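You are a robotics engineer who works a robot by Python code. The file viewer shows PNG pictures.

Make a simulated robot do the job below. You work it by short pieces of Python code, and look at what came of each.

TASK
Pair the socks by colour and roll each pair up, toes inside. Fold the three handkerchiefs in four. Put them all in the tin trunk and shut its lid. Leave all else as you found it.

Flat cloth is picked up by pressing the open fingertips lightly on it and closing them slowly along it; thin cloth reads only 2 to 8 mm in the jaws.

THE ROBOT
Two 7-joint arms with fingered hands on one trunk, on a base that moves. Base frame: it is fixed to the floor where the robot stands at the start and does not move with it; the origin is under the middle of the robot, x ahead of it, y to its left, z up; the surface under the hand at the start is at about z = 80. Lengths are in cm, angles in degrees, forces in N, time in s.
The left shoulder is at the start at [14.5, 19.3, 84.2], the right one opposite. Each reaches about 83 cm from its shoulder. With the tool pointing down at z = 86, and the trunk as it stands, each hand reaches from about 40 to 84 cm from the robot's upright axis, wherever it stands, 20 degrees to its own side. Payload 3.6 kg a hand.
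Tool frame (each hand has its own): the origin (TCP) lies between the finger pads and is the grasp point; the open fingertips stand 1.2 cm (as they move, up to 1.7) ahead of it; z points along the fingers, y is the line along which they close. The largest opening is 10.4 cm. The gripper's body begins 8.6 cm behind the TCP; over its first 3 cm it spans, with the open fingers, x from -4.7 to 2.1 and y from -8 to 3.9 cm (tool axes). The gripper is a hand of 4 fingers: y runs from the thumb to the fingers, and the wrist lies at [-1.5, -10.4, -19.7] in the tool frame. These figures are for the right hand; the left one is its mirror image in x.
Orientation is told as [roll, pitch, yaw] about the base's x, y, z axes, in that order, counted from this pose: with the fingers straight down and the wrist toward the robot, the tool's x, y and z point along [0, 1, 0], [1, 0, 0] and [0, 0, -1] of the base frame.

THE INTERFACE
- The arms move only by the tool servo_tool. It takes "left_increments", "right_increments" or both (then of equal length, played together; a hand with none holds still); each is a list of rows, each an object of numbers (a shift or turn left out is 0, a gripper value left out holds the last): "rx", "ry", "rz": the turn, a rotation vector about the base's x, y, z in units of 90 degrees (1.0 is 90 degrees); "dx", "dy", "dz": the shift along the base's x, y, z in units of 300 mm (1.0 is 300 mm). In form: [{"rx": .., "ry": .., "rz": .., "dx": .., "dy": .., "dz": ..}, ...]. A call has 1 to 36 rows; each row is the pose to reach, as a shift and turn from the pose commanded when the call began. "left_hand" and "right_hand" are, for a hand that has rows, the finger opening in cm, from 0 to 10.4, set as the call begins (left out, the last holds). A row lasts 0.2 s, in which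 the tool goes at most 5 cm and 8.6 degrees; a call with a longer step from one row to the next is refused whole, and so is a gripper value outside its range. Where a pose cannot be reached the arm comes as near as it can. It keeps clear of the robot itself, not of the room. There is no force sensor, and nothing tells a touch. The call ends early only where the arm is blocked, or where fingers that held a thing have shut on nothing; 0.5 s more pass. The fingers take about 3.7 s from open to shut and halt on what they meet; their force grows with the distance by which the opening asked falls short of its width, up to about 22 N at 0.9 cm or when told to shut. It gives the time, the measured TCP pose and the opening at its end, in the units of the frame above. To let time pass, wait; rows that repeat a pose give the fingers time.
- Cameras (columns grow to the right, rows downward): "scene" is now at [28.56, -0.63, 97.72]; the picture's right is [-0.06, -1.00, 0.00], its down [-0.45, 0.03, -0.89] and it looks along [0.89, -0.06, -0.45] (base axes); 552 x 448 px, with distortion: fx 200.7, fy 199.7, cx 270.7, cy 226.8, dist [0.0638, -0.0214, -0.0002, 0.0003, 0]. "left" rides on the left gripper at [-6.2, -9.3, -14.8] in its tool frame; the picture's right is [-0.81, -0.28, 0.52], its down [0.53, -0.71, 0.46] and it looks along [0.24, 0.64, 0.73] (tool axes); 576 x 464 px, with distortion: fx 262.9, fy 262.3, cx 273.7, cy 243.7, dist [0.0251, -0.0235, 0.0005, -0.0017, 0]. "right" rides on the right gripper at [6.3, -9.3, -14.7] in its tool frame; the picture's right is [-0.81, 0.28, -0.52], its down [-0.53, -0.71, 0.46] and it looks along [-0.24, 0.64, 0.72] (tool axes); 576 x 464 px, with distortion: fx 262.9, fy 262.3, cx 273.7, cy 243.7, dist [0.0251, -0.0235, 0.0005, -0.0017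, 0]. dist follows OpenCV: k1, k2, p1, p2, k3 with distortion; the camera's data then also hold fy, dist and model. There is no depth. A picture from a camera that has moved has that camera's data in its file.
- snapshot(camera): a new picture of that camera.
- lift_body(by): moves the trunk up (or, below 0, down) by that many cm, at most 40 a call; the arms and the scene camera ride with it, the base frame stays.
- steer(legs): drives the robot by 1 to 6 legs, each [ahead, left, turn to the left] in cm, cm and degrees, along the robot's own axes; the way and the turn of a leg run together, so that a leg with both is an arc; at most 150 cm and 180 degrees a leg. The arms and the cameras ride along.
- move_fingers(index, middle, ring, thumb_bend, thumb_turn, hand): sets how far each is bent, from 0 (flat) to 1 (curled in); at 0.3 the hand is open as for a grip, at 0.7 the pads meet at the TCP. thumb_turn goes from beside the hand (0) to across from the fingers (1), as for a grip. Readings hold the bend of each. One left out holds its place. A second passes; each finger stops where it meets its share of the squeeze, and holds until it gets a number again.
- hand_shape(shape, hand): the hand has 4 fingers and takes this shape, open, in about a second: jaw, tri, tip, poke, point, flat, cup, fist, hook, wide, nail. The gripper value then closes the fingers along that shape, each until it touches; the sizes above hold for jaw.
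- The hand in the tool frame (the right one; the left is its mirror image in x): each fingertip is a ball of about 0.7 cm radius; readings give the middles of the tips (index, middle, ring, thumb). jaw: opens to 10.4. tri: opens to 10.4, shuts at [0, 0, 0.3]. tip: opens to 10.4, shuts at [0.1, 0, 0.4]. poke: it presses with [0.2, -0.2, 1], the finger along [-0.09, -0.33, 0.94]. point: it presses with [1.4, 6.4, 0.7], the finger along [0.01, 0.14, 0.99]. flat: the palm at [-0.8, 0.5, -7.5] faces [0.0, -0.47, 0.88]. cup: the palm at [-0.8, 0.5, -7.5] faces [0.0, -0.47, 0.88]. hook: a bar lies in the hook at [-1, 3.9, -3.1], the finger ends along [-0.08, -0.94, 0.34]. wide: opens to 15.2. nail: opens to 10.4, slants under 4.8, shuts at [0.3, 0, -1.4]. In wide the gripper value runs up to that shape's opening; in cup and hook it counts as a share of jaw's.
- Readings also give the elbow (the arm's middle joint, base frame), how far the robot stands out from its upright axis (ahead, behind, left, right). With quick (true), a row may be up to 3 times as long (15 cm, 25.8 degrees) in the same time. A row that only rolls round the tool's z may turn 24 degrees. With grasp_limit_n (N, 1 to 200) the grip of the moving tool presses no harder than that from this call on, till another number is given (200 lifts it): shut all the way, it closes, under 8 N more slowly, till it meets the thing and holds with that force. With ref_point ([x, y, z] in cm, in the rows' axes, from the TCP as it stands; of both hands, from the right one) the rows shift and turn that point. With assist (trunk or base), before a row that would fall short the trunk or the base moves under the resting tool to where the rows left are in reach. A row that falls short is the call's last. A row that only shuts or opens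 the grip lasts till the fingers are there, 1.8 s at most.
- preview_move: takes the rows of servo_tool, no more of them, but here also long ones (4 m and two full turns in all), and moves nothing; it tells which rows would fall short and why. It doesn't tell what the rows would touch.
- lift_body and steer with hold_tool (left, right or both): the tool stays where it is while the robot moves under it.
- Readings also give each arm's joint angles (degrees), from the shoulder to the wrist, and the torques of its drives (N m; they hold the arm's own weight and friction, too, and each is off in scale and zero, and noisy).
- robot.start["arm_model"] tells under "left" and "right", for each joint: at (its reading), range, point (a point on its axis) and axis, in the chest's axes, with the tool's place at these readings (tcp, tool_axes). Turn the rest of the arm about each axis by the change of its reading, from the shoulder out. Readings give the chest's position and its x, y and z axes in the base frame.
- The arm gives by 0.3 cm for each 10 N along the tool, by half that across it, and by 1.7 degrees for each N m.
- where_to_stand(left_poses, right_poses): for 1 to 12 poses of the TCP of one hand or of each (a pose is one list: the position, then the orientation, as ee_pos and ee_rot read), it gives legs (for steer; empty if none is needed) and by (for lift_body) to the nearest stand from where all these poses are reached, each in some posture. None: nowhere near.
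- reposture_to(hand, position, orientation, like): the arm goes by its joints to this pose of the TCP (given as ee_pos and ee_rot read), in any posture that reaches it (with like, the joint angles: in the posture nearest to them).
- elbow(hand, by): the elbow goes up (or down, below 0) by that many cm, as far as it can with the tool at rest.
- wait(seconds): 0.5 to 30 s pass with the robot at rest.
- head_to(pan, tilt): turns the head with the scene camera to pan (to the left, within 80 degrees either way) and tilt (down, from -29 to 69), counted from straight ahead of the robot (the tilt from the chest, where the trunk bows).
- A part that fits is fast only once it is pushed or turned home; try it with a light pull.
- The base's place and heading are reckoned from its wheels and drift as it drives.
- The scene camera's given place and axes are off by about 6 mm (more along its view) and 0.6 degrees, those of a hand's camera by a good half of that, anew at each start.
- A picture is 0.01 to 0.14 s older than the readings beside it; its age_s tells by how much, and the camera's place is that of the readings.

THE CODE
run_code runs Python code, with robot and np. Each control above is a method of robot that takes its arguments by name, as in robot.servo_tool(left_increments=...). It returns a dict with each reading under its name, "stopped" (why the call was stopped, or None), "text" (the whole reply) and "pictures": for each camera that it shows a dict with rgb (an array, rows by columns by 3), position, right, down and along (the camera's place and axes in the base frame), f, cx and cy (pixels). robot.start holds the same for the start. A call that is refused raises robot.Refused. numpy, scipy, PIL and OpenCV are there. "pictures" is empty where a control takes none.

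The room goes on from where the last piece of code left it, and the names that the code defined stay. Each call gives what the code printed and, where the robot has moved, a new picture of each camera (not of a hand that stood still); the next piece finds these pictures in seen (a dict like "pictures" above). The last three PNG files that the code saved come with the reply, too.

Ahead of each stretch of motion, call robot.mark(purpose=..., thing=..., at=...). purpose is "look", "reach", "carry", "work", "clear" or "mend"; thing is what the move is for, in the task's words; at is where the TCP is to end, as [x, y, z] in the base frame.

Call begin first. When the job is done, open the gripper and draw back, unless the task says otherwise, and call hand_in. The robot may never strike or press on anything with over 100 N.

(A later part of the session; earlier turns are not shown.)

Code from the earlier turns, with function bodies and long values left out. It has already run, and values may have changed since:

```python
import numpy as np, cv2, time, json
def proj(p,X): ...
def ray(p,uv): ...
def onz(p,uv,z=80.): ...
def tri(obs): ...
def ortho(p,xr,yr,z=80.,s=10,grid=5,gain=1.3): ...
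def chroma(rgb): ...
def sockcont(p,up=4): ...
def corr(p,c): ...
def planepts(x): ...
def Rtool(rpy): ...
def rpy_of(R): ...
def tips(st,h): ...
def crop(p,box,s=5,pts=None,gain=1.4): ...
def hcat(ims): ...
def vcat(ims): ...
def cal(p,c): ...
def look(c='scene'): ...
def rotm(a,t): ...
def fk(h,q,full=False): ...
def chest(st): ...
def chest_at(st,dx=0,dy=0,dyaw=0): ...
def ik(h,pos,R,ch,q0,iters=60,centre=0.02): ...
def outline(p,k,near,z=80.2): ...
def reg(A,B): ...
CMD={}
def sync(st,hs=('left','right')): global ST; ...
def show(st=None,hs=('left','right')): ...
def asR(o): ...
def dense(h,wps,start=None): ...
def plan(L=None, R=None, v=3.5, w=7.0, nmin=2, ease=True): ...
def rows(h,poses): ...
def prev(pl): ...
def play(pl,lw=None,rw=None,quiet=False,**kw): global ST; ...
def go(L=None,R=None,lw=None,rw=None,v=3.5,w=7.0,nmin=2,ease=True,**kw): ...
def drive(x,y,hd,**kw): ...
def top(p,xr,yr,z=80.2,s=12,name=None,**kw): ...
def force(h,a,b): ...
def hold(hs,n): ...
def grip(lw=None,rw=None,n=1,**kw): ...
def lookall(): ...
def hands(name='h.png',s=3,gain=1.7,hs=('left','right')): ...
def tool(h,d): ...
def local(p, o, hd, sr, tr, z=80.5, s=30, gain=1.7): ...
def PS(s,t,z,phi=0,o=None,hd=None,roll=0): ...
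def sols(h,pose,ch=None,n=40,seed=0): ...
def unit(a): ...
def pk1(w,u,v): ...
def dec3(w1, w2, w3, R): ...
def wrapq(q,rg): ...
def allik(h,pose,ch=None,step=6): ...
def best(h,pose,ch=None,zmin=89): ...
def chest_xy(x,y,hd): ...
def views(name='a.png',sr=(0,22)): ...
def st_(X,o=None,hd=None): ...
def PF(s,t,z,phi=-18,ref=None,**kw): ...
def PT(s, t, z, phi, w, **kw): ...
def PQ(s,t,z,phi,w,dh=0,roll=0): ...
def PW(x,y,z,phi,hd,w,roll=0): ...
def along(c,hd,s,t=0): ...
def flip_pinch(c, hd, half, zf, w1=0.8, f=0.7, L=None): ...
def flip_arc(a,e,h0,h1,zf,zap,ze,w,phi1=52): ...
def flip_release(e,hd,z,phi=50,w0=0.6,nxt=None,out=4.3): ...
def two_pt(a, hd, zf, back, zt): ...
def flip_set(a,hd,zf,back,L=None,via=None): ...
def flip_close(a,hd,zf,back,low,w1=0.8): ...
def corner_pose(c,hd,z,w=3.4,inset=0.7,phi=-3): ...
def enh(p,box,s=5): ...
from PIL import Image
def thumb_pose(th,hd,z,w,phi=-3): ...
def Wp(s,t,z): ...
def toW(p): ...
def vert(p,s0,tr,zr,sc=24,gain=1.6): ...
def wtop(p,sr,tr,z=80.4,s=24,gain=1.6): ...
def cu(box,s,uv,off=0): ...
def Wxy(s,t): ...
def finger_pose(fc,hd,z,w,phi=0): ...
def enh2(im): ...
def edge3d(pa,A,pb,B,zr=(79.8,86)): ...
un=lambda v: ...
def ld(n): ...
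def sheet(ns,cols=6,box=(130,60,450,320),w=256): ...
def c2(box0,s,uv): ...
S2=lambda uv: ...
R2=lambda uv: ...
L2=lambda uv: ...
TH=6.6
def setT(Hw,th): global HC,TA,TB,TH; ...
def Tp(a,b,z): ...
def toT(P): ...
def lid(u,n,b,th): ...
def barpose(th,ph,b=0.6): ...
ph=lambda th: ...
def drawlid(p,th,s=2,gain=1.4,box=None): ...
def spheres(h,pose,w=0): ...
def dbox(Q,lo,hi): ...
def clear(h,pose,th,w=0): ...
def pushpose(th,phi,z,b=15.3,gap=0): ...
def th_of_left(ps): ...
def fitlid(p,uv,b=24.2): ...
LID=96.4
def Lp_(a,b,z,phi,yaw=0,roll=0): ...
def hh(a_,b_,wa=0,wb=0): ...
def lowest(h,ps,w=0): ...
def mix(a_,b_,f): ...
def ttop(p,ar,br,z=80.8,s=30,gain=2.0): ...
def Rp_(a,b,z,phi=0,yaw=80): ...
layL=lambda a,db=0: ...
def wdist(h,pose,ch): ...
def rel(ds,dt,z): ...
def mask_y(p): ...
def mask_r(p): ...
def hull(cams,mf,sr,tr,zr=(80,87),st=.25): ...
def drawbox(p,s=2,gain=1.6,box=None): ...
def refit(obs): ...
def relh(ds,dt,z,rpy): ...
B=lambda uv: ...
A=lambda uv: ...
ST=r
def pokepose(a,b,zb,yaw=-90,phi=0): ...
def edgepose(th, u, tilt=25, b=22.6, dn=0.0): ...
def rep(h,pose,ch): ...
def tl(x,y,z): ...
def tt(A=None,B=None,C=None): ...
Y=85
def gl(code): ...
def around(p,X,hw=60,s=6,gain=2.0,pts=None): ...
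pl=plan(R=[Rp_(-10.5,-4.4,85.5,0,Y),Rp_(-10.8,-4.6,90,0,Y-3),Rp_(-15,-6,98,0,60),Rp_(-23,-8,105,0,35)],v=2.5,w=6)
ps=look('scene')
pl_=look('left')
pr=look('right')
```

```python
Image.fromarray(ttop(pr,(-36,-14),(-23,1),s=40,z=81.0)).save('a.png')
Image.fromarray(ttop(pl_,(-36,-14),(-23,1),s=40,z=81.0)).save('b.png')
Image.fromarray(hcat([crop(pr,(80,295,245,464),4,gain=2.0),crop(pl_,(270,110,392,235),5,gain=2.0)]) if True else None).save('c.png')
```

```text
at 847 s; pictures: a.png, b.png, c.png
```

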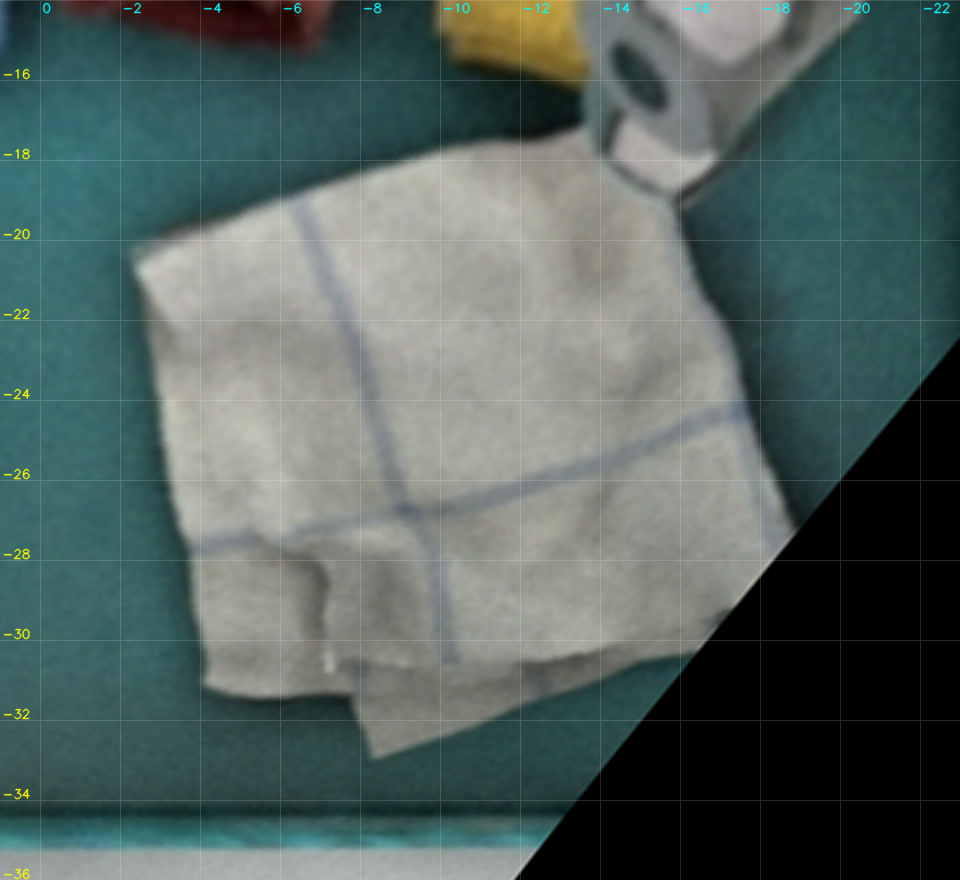

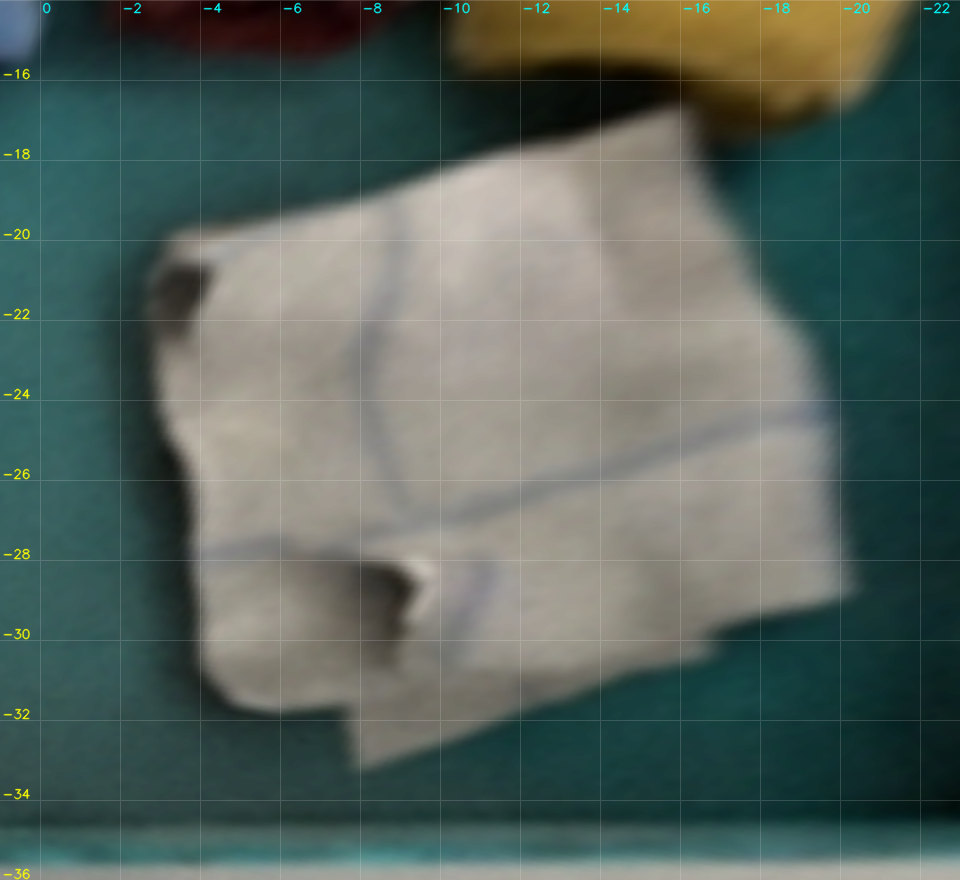

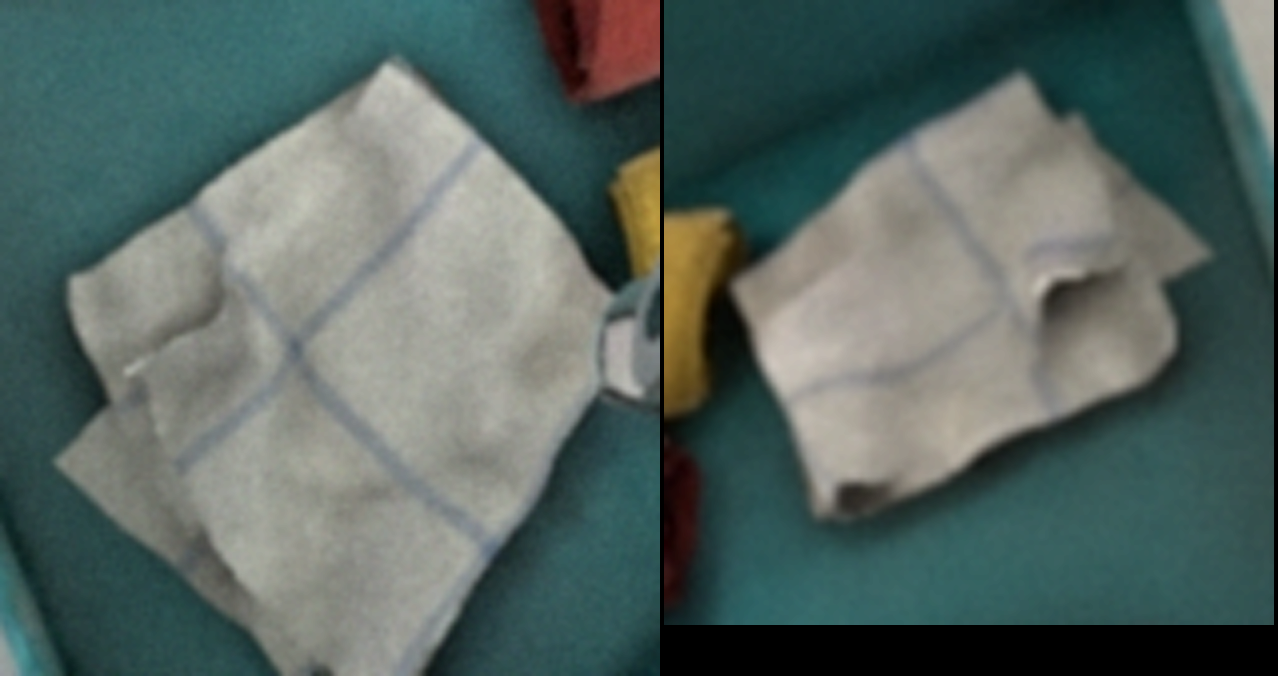

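```python
UE,TI=18,18
ch0=chest(ST)
for th in(96.4,85,70,57,50):
    q=edgepose(th,UE,TI,22.2);o=best('left',q,ch0)
    print(th,toT(q[0]).round(1),rpy_of(q[1]).round(0),clear('left',q,th,0.4),clear('left',q,th,3),o[0].round(0),toT(o[1]).round(0),round(o[2]))
for th in(60,55,50):
    for p_ in(-5,5,15,25):
        q=barpose(th,p_,0.9);q2=(q[0]+.45*q[1][:,1],q[1]);o=best('right',q,ch0)
        print(th,p_,toT(q[0]).round(1),clear('right',q2,th,2.4),round(wdist('right',q,ch0)),None if o is None else (o[0].round(0),round(o[2])))
Lpre=edgepose(96.4,UE,TI,30,dn=-.6)
Lway=[mix(CMD['left'],Lpre,.5),Lpre];Lway[0]=(Tp(-15,27,104),Lway[0][1])
Rwait=(Tp(-19,0.9,129.5),Rtool([0,8,TH]))
Rway=[(Tp(-25,-4,117),mix(CMD['right'],Rwait,.55)[1]),Rwait]
pl=plan(L=Lway,R=Rway,v=3,w=7);prev(pl)
print([ (clear('left',a_,LID,6)['lid'],clear('left',a_,LID,3)['wall'],clear('left',a_,LID,10)['box'],clear('right',b_,LID,6)['lid'],hh(a_,b_,6,6)) for a_,b_ in zip(pl['left'],pl['right'])])
```

```text
96.4 [  2.4  22.5 109.6] [-88.   6.  25.] {'lid': 0.0, 'i': 2, 'box': 14.5, 'j': 2, 'wall': 2.3} {'lid': 1.2, 'i': 2, 'box': 14.7, 'j': 2, 'wall': 1.4} [ 87.  32. -41.  63. 105. -29.  42.] [-42.  42. 105.] 55
85 [ -1.2  22.5 109.8] [-92.  -5.  25.] {'lid': 0.0, 'i': 0, 'box': 14.4, 'j': 2, 'wall': 5.7} {'lid': 1.2, 'i': 1, 'box': 14.6, 'j': 2, 'wall': 4.8} [ 75.  32. -30.  74. 109. -25.  27.] [-45.  42. 101.] 55
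70 [ -5.8  22.5 108.8] [-96. -19.  26.] {'lid': 0.0, 'i': 2, 'box': 11.7, 'j': 14, 'wall': 9.6} {'lid': 1.2, 'i': 0, 'box': 11.7, 'j': 14, 'wall': 8.8} [ 101.   50.  -93.   80. -112.  -34.  -89.] [-46.  49. 111.] 52
57 [ -9.5  22.5 107.1] [-101.  -31.   28.] {'lid': 0.0, 'i': 2, 'box': 9.5, 'j': 14, 'wall': 12.9} {'lid': 1.2, 'i': 2, 'box': 9.5, 'j': 14, 'wall': 12.2} [  94.   49.  -91.   79. -115.  -49.  -98.] [-47.  49. 108.] 49
50 [-11.3  22.5 105.8] [-105.  -38.   30.] {'lid': 0.0, 'i': 2, 'box': 8.8, 'j': 14, 'wall': 14.5} {'lid': 1.2, 'i': 2, 'box': 8.7, 'j': 19, 'wall': 13.9} [  89.   48.  -89.   77. -118.  -57. -101.] [-47.  48. 107.] 46
60 -5 [-12.1   0.9 119. ] {'lid': 0.3, 'i': 16, 'box': 27.5, 'j': 1, 'wall': 14.9} 46 (array([141.,  31., -86.,  91.,  73., -87.,  63.]), 28)
60 5 [-12.3   0.9 119. ] {'lid': 0.2, 'i': 16, 'box': 27.2, 'j': 1, 'wall': 14.0} 50 (array([140.,  27., -84.,  80.,  81., -92.,  55.]), 23)
60 15 [-12.5   0.9 119. ] {'lid': 0.2, 'i': 16, 'box': 26.9, 'j': 0, 'wall': 12.9} 53 (array([145.,  21., -92.,  66.,  94., -93.,  48.]), 22)
60 25 [-12.6   0.9 119.1] {'lid': 0.2, 'i': 16, 'box': 26.8, 'j': 1, 'wall': 11.9} 57 (array([ 150.,   13., -109.,   50.,  114.,  -93.,   37.]), 20)
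55 -5 [-14.5   0.9 117.8] {'lid': 0.2, 'i': 16, 'box': 27.2, 'j': 0, 'wall': 17.3} 44 (array([142.,  33., -87.,  98.,  74., -87.,  68.]), 28)
55 5 [-14.7   0.9 117.8] {'lid': 0.2, 'i': 16, 'box': 26.9, 'j': 0, 'wall': 16.4} 47 (array([141.,  30., -85.,  88.,  82., -92.,  60.]), 23)
55 15 [-14.9   0.9 117.9] {'lid': 0.2, 'i': 16, 'box': 26.8, 'j': 0, 'wall': 15.3} 51 (array([146.,  25., -94.,  76.,  95., -91.,  54.]), 24)
55 25 [-15.1   0.9 117.9] {'lid': 0.3, 'i': 16, 'box': 26.7, 'j': 0, 'wall': 14.3} 54 (array([ 148.,   19., -101.,   63.,  108.,  -94.,   45.]), 21)
50 -5 [-16.8   0.9 116.5] {'lid': 0.2, 'i': 16, 'box': 27.0, 'j': 1, 'wall': 19.6} 41 (array([143.,  36., -88., 105.,  74., -88.,  72.]), 27)
50 5 [-17.    0.9 116.5] {'lid': 0.2, 'i': 16, 'box': 26.8, 'j': 2, 'wall': 18.7} 45 (array([142.,  32., -86.,  96.,  83., -91.,  66.]), 24)
50 15 [-17.2   0.9 116.5] {'lid': 0.2, 'i': 16, 'box': 26.6, 'j': 0, 'wall': 17.6} 48 (array([147.,  29., -96.,  85.,  96., -90.,  59.]), 23)
50 25 [-17.4   0.9 116.6] {'lid': 0.3, 'i': 16, 'box': 26.6, 'j': 0, 'wall': 16.6} 52 (array([ 150.,   23., -104.,   73.,  109.,  -91.,   51.]), 20)
20 rows: every row is in reach
left fingertips at the last pose, as now bent (base frame): [[97.2, -38.2, 109.9], [94.5, -33.9, 109.0], [93.7, -33.3, 107.5], [94.9, -34.4, 110.5]]
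right fingertips at the last pose, as now bent (base frame): [[84.5, -68.5, 128.4], [84.7, -70.1, 128.4], [85.0, -71.8, 128.8], [75.0, -70.2, 129.9]]
[(20.9, 26.5, 4.3, 19.2, 17.9), (20.2, 25.6, 4.6, 19.7, 18.7), (19.0, 24.3, 5.1, 20.2, 20.1), (17.9, 23.0, 5.9, 20.7, 21.5), (16.6, 21.6, 6.7, 21.1, 23.1), (15.4, 20.4, 7.6, 21.5, 24.7), (14.2, 19.1, 8.4, 21.7, 26.0), (13.0, 17.9, 9.2, 21.9, 27.2), (12.1, 16.7, 10.0, 22.0, 28.4), (11.2, 15.6, 10.7, 21.9, 29.6), (10.5, 14.5, 11.5, 21.7, 30.8), (9.4, 13.4, 12.2, 21.4, 31.9), (8.4, 12.2, 12.8, 20.8, 33.1), (7.4, 10.9, 13.4, 20.1, 33.3), (6.3, 9.4, 14.0, 19.4, 33.5), (5.6, 7.7, 14.6, 18.6, 33.7), (5.4, 6.0, 15.4, 17.9, 33.9), (5.8, 4.1, 16.2, 17.2, 34.1), (6.0, 2.7, 16.9, 16.7, 34.3), (5.4, 2.0, 17.3, 16.5, 34.3)]
at 847 s; pictures: scene
```

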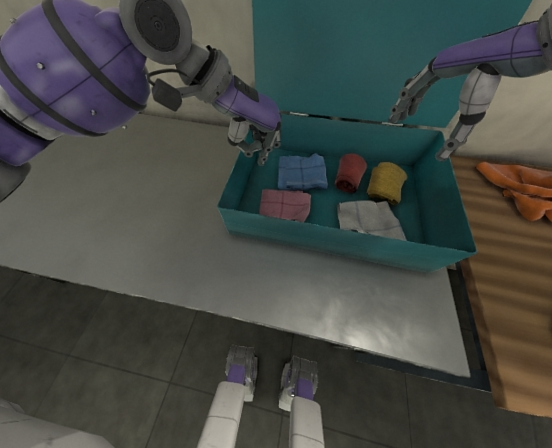

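```python
robot.mark(purpose='reach',thing="the tin trunk's lid",at=edgepose(96.4,UE,TI,22.2)[0].round(1).tolist())
ST=robot.hand_shape(shape='jaw',hand='left')
Lpre=edgepose(96.4,UE,TI,29,dn=-1.3)
Lway=[(Tp(-15,26.5,104),mix(CMD['left'],Lpre,.5)[1]),Lpre]
pl=plan(L=Lway,R=Rway,v=3,w=7)
play(pl,lw=3.0,rw=2.4)
ST=robot.head_to(pan=-5,tilt=35)
ps=look('scene');pl_=look('left');pr=look('right')
Image.fromarray(drawlid(ps,LID)).save('a.png');Image.fromarray(drawlid(pl_,LID)).save('b.png');Image.fromarray(drawlid(pr,LID)).save('c.png')
```

```text
t 852.5 stopped None base [26.48, -70.57, 9.8] chest [31.8, -69.96, 118.39] out [79.0, 26.0, 46.0, 36.0]
left [96.32, -38.96, 109.8] [-87.8, 6.2, 25.0] cmd [ 96.35 -39.04 109.79] w 2.88 q [87.8, 38.9, -42.2, 59.8, 119.8, -34.0, 31.1] el [50.0, -28.9, 106.6]
   tips [[98.54, -38.37, 110.17], [98.33, -38.4, 108.47], [98.03, -38.03, 106.83], [94.33, -40.17, 110.04]] tq [13.5, 4.08, 5.45, 2.7, 0.51, 0.35, -0.1]
right [79.87, -69.62, 129.44] [0.0, 8.2, 6.8] cmd [ 79.86 -69.7  129.5 ] w 2.38 q [150.6, 23.2, -76.5, 74.3, 88.7, -106.8, 54.0] el [62.8, -93.9, 134.3]
   tips [[81.62, -68.81, 128.66], [81.9, -70.48, 128.72], [82.07, -72.18, 129.14], [77.87, -69.88, 129.5]] tq [16.04, -1.45, 5.25, -1.86, -0.36, 0.25, -0.01]
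at 854 s; pictures: scene, right, left, a.png, b.png, c.png
```

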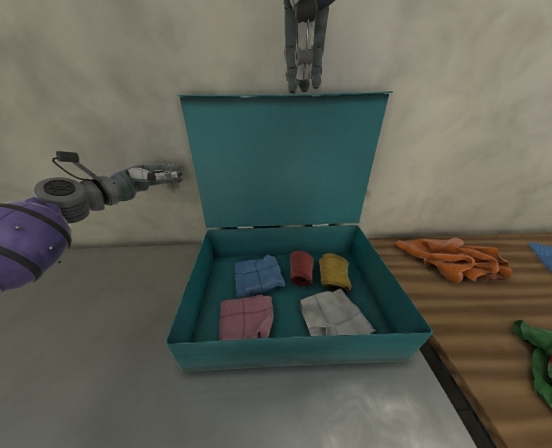

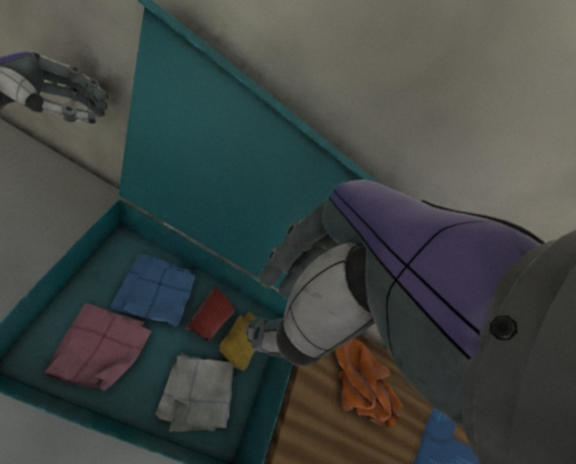

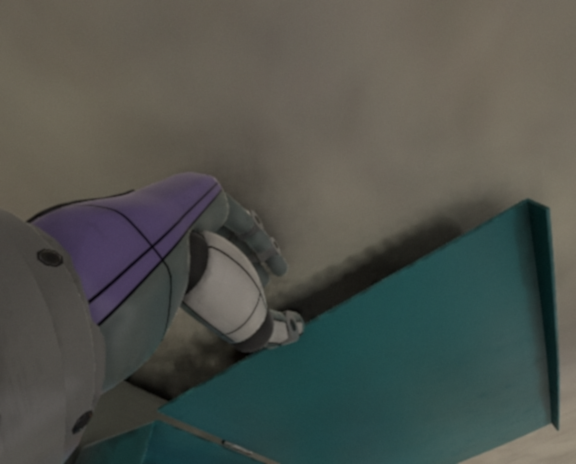

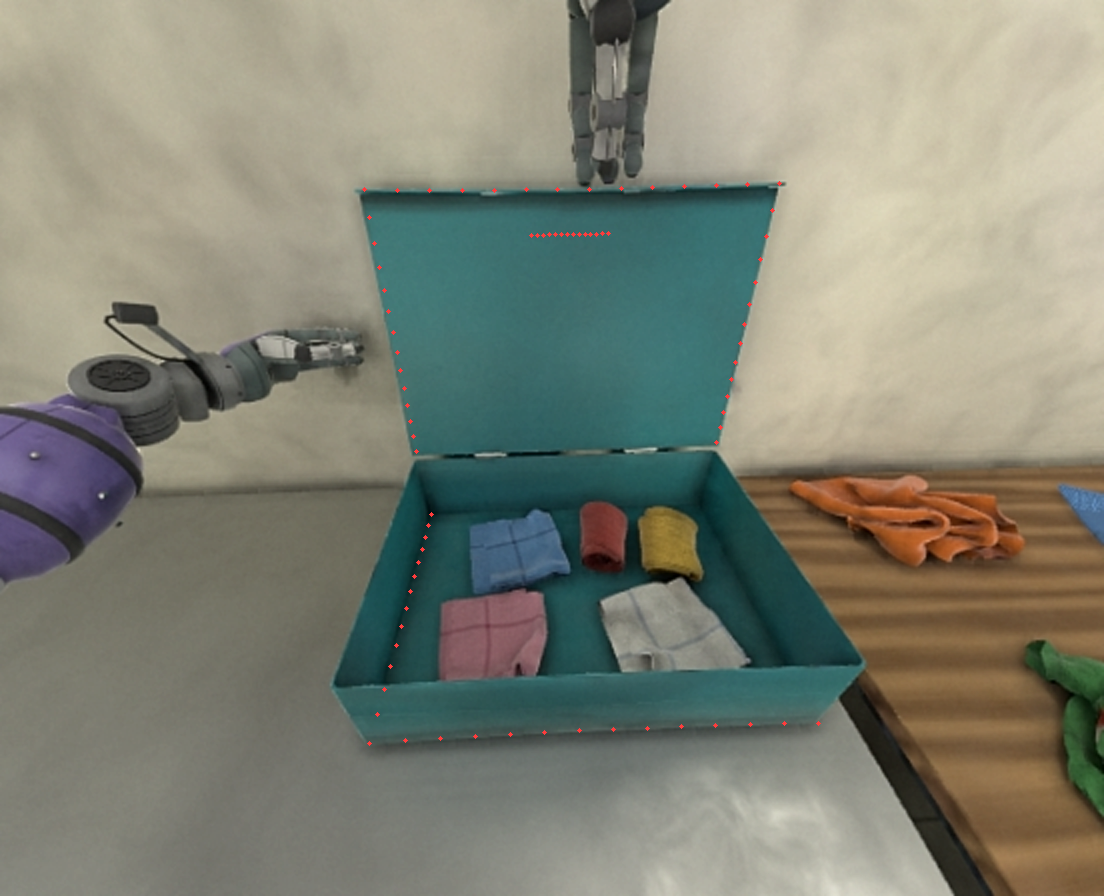

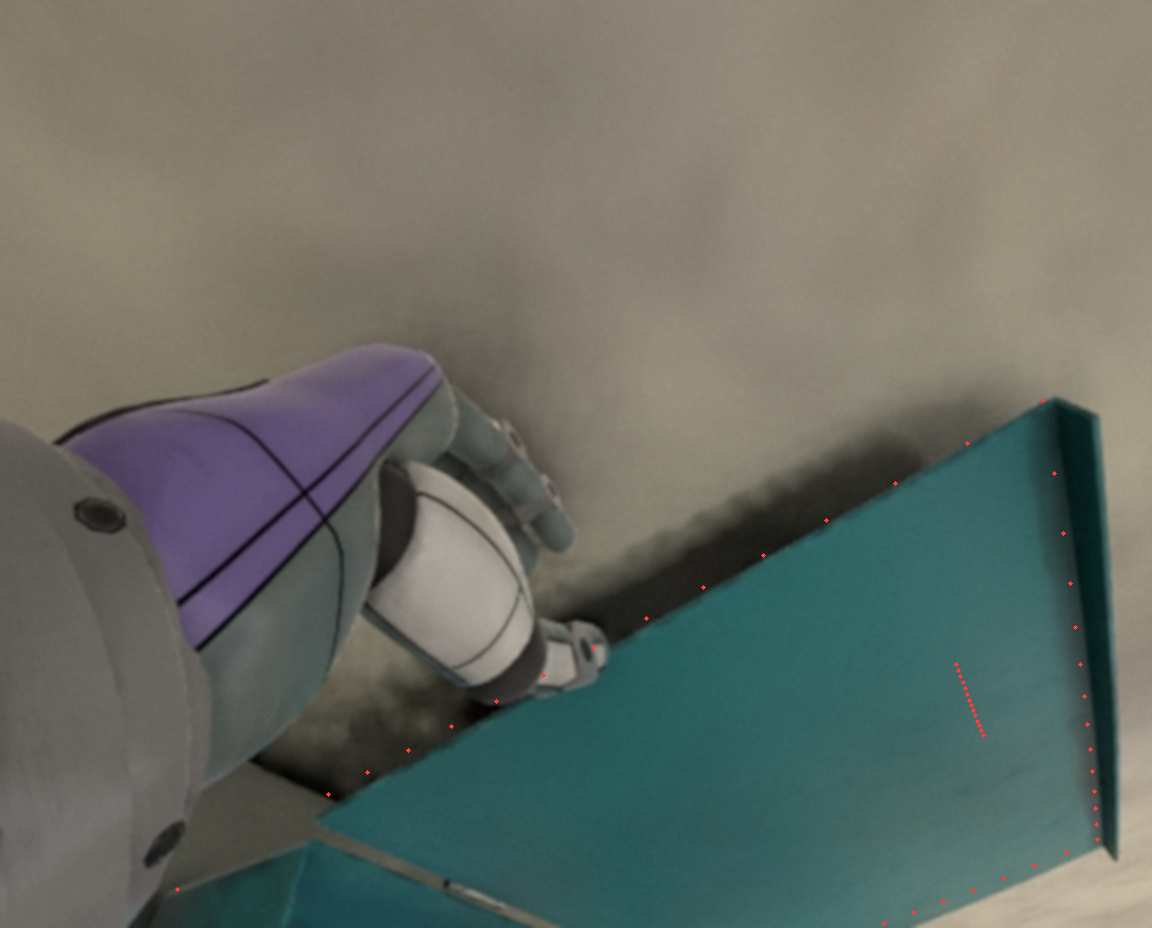

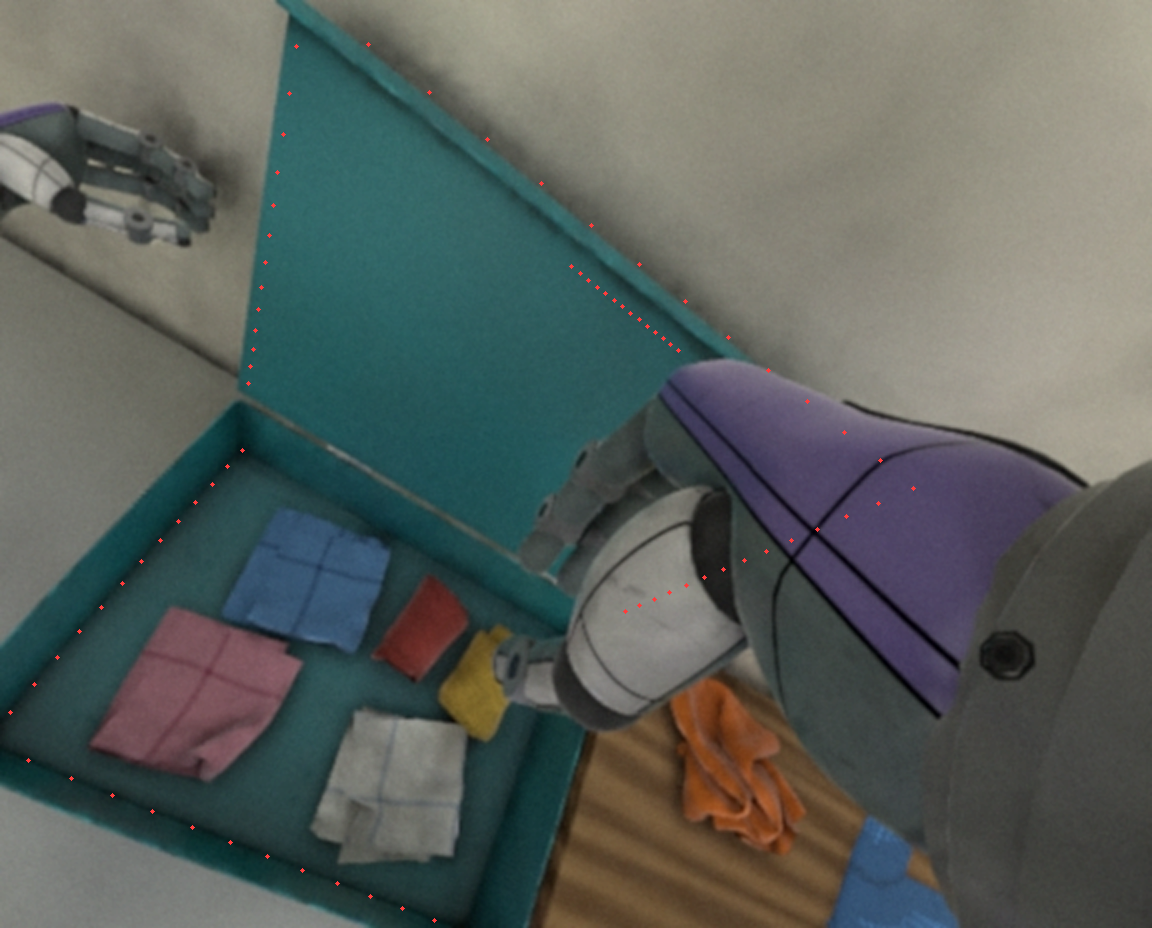

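```python
def t3(*obs):
    X,e=tri([(p_,cu((0,0),2,uv)) for p_,uv in obs]);print(toT(X).round(2),e);return X
Xb=t3((ps,(414,455)),(pl_,(316,820)),(pr,(237,388)))
Xt=t3((ps,(361,191)),(pl_,(1055,398)))
t3((ps,(361,191)),(pl_,(1056,402)),(pr,(290,14)))
t3((ps,(355,191)),(pl_,(1098,416)),(pr,(277,2)))
t3((ps,(779,186)),(pl_,(1103,846)))
t3((ps,(416,461)),(pl_,(311,843)),(pr,(240,401)))
print(toT(lid(.7,.65,24.2,LID)).round(2),toT(lid(35.2,.65,24.2,LID)).round(2))
Image.fromarray(hcat([crop(pl_,(230,240,330,360),6,gain=1.8,pts=tips(ST,'left')),crop(pr,(40,50,160,170),6,gain=1.8,pts=tips(ST,'left'))])).save('a.png')
Image.fromarray(crop(ps,(140,140,220,210),10,gain=1.6,pts=tips(ST,'left'))).save('b.png')
```

```text
[-0.47 24.4  92.47] [0.13 0.07 0.13]
[  4.14  24.45 126.69] [0.14 0.14]
[  3.67  24.38 126.4 ] [0.24 0.4  0.5 ]
[  2.56  24.53 126.76] [0.11 0.23 0.15]
[  3.86 -23.88 126.6 ] [0.12 0.12]
[-1.17 23.84 91.77] [0.09 0.04 0.11]
[ 0.72 24.2  92.42] [  4.57  24.2  126.71]
at 854 s; pictures: a.png, b.png
```

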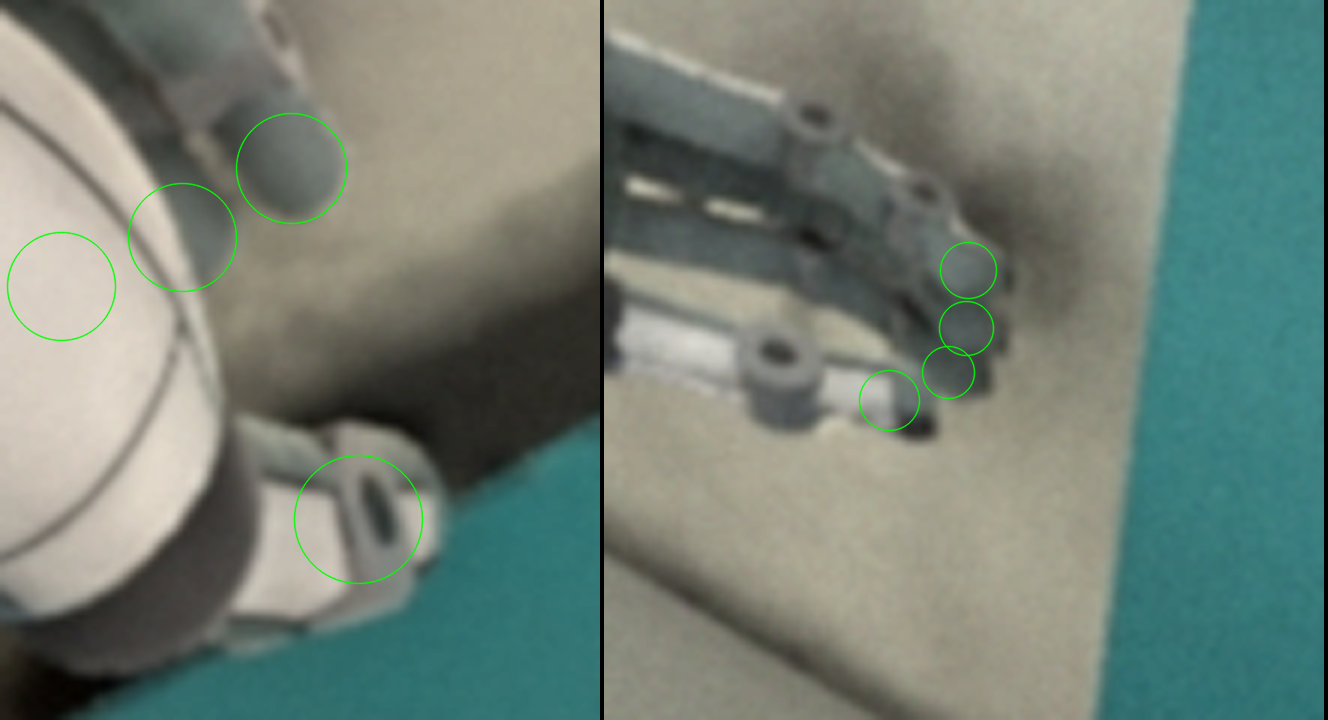

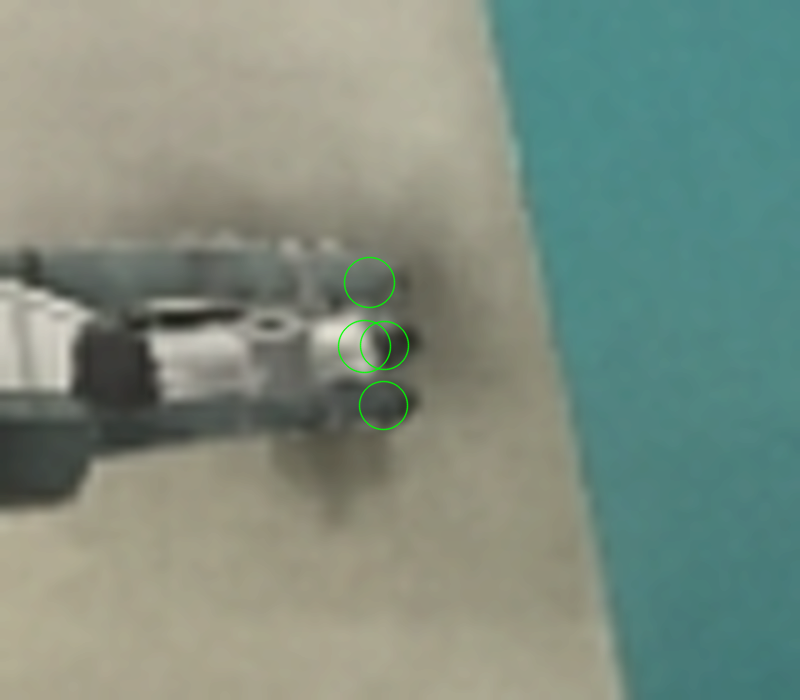

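```python
HA,HZ=-0.5,92.2
def lid(u,n,b,th):
    t=np.radians(th);u=u+HA;n=n-(HZ-91.8)
    return Tp(HA-u*np.cos(t)+n*np.sin(t),b,HZ+u*np.sin(t)+n*np.cos(t))
def clear(h,pose,th,w=0):
    C,r=spheres(h,pose,w);Q=np.array([toT(c) for c in C]);t=np.radians(th);dz=Q[:,2]-HZ;da=Q[:,0]-HA
    Ql=np.stack([-da*np.cos(t)+dz*np.sin(t)-HA,da*np.sin(t)+dz*np.cos(t)+HZ-91.8,Q[:,1]],1)
    dl=np.minimum(dbox(Ql,(.7,.3,-24.3),(35.3,.65,24.4)),dbox(Ql,(34.8,-1.5,-24.3),(35.3,.65,24.4)))-r
    walls=[((-34.7,-24,80),(-34.3,24,92)),((-1.1,-24,80),(-.7,24,92)),((-34.7,23.5,80),(-.7,24,92)),((-34.7,-24,80),(-.7,-23.5,92))]
    dw=np.min([dbox(Q,*b) for b in walls],0)-r
    return dict(lid=round(float(dl.min()),1),i=int(dl.argmin()),box=round(float(dw.min()),1),j=int(dw.argmin()),wall=round(float((7-Q[:,0]-r).min()),1))
LID=97.2
q=edgepose(LID,UE,TI,22.3);print(toT(q[0]),toT(CMD['left'][0]),clear('left',q,LID,2.9))
pl=plan(L=[edgepose(LID,UE,TI,26.3),q],v=1.2,w=5)
if prev(pl): play(pl)
ps=look('scene');pl_=look('left');pr=look('right')
Image.fromarray(hcat([crop(pl_,(220,230,340,370),5,gain=1.8),crop(pr,(60,50,180,190),5,gain=1.8)])).save('a.png')
```

```text
[  1.66539766  22.63286978 109.56553615] [  1.08406917  29.33286978 109.7912831 ] {'lid': 1.2, 'i': 0, 'box': 14.4, 'j': 2, 'wall': 2.1}
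8 rows: every row is in reach
left fingertips at the last pose, as now bent (base frame): [[100.0, -45.0, 109.9], [99.8, -45.1, 108.2], [99.5, -44.7, 106.5], [95.8, -46.8, 109.8]]
t 855.8 stopped None base [26.48, -70.57, 9.8] chest [31.82, -69.95, 118.35] out [79.0, 26.0, 44.0, 36.0]
left [97.75, -45.52, 109.55] [-87.6, 6.6, 25.0] cmd [ 97.74 -45.62 109.57] w 2.88 q [90.4, 36.8, -51.7, 65.8, 114.0, -23.9, 41.8] el [51.2, -29.91, 107.0]
   tips [[99.98, -44.93, 109.91], [99.75, -44.96, 108.2], [99.43, -44.59, 106.56], [95.76, -46.73, 109.81]] tq [13.91, 3.19, 5.98, 1.85, 0.29, 0.42, -0.05]
at 856 s; pictures: scene, left, a.png
```

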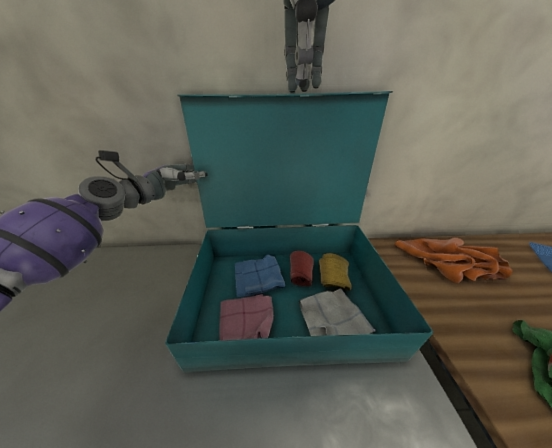

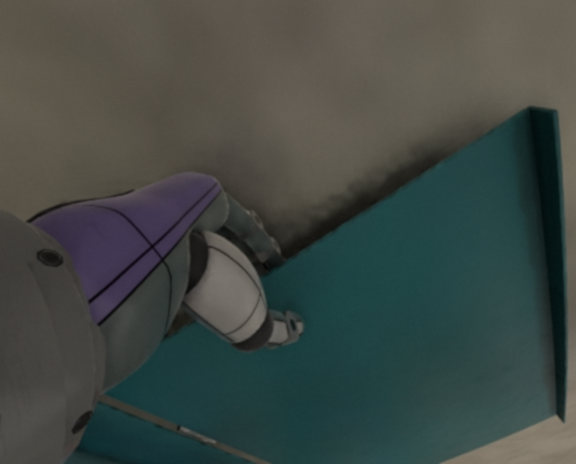

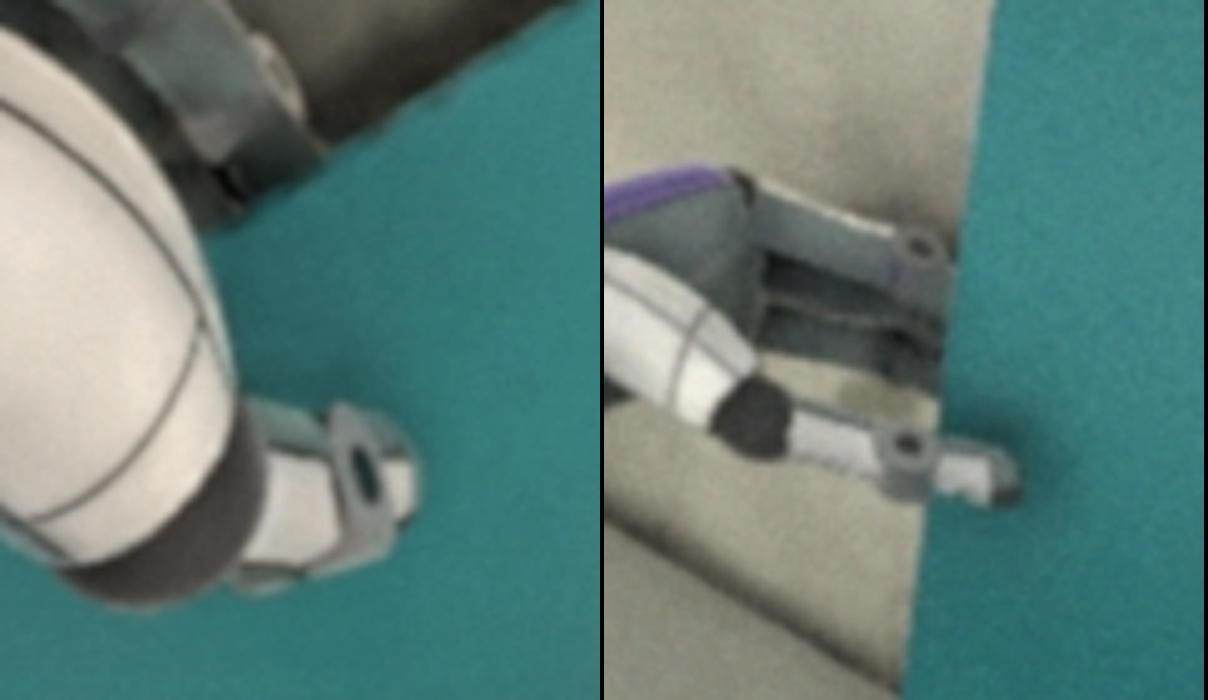

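```python
grip(lw=0,n=1,grasp_limit_n=15)
print([toT(x).round(2) for x in tips(ST,'left')])
ths=np.linspace(LID,57,9)[1:]
pl=plan(L=[edgepose(t_,UE,TI,22.3) for t_ in ths],v=0.8,w=2.2);prev(pl)
print([clear('right',CMD['right'],t_,2.4)['lid'] for t_ in ths])
pl_=look('left');pr=look('right')
Image.fromarray(hcat([crop(pl_,(220,230,340,370),5,gain=1.8),crop(pr,(60,50,180,190),5,gain=1.8)])).save('a.png')
```

```text
t 857.6 stopped None base [26.48, -70.57, 9.8] chest [31.83, -69.96, 118.35] out [78.0, 26.0, 44.0, 36.0]
left [97.76, -45.61, 109.54] [-87.6, 6.4, 24.9] cmd [ 97.74 -45.62 109.57] w 0.18 q [90.3, 36.7, -51.6, 65.8, 114.0, -24.0, 41.6] el [51.2, -29.9, 106.9]
   tips [[98.54, -45.67, 110.0], [98.35, -45.73, 108.41], [98.1, -45.49, 106.83], [97.07, -46.17, 109.63]] tq [13.35, 2.32, 6.81, 1.77, 0.57, 0.41, 0.01]
[array([  2.46,  22.49, 110.  ]), array([  2.26,  22.46, 108.41]), array([  2.04,  22.72, 106.83]), array([  0.93,  22.17, 109.63])]
21 rows: every row is in reach
left fingertips at the last pose, as now bent (base frame): [[86.4, -47.1, 107.7], [87.3, -47.0, 106.4], [88.2, -46.7, 105.0], [85.6, -47.5, 106.5]]
[14.3, 11.6, 9.1, 7.0, 5.1, 4.7, 5.1, 6.9]
at 858 s; pictures: scene, left, a.png
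```

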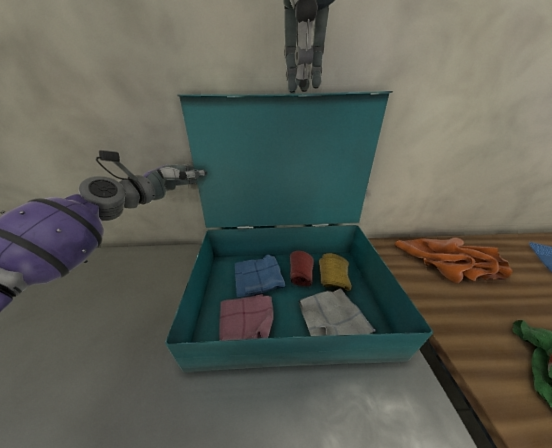

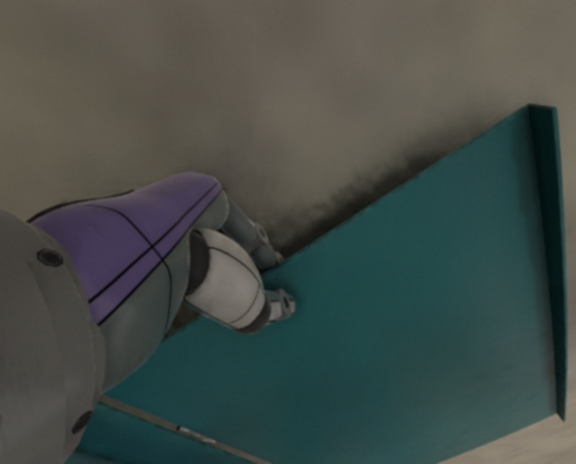

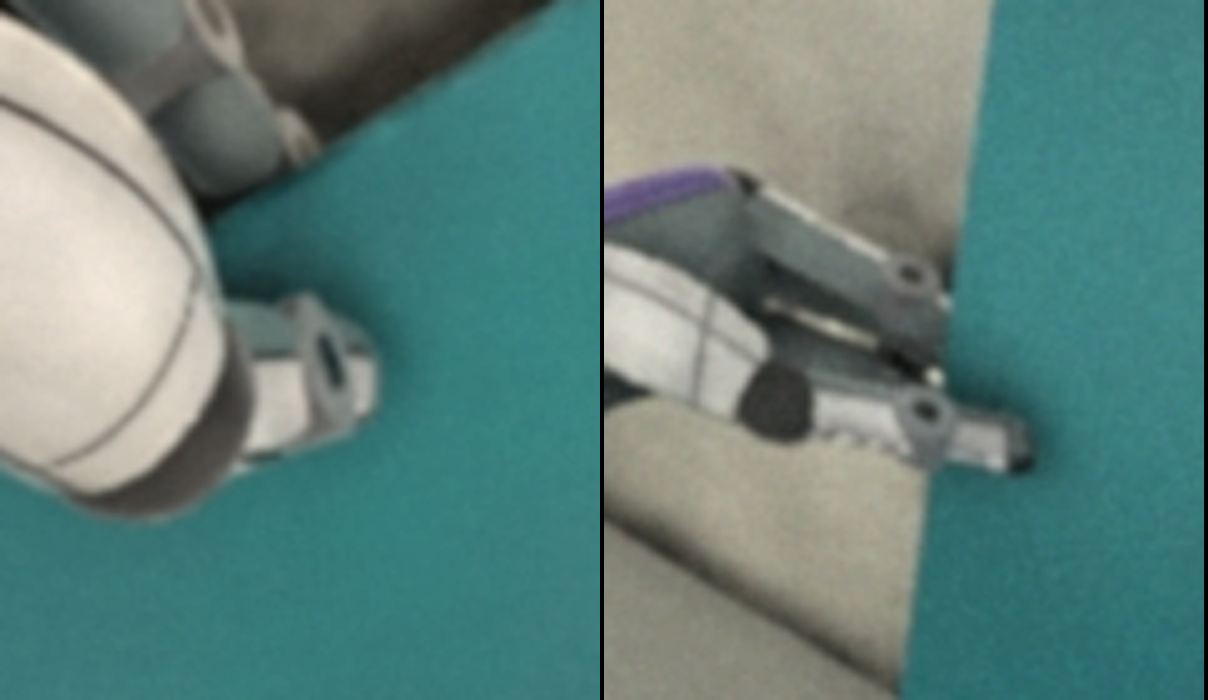

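```python
robot.mark(purpose='work',thing="the tin trunk's lid",at=edgepose(57,UE,TI,22.3)[0].round(1).tolist())
play(pl)
print([toT(x).round(2) for x in tips(ST,'left')],ST['left_fingertips'])
ps=look('scene');pl_=look('left');pr=look('right')
Image.fromarray(drawlid(ps,57)).save('a.png');Image.fromarray(drawlid(pl_,57)).save('b.png');Image.fromarray(drawlid(pr,57)).save('c.png')
```

```text
t 862.3 stopped None base [26.48, -70.57, 9.8] chest [31.78, -69.98, 118.36] out [67.0, 26.0, 37.0, 36.0]
left [85.95, -47.04, 106.87] [-101.4, -31.6, 28.1] cmd [ 86.1  -47.05 106.86] w 0.15 q [52.9, 16.9, -2.1, 80.8, 129.5, -42.0, -26.7] el [43.8, -39.2, 91.6]
   tips [[86.11, -47.16, 107.91], [87.03, -46.94, 106.4], [87.97, -46.66, 104.96], [85.28, -47.68, 106.51]] tq [11.42, 3.46, 3.69, 3.31, 0.92, 0.48, -0.05]
[array([-10.06,  22.52, 107.91]), array([ -9.13,  22.62, 106.4 ]), array([ -8.15,  22.79, 104.96]), array([-10.95,  22.11, 106.51])] [[-0.79, 0.62, 0.34], [0.99, 0.6, 0.23], [2.73, 0.67, 0.08], [-0.11, -0.95, 0.27]]
at 862 s; pictures: scene, left, a.png, b.png, c.png
```

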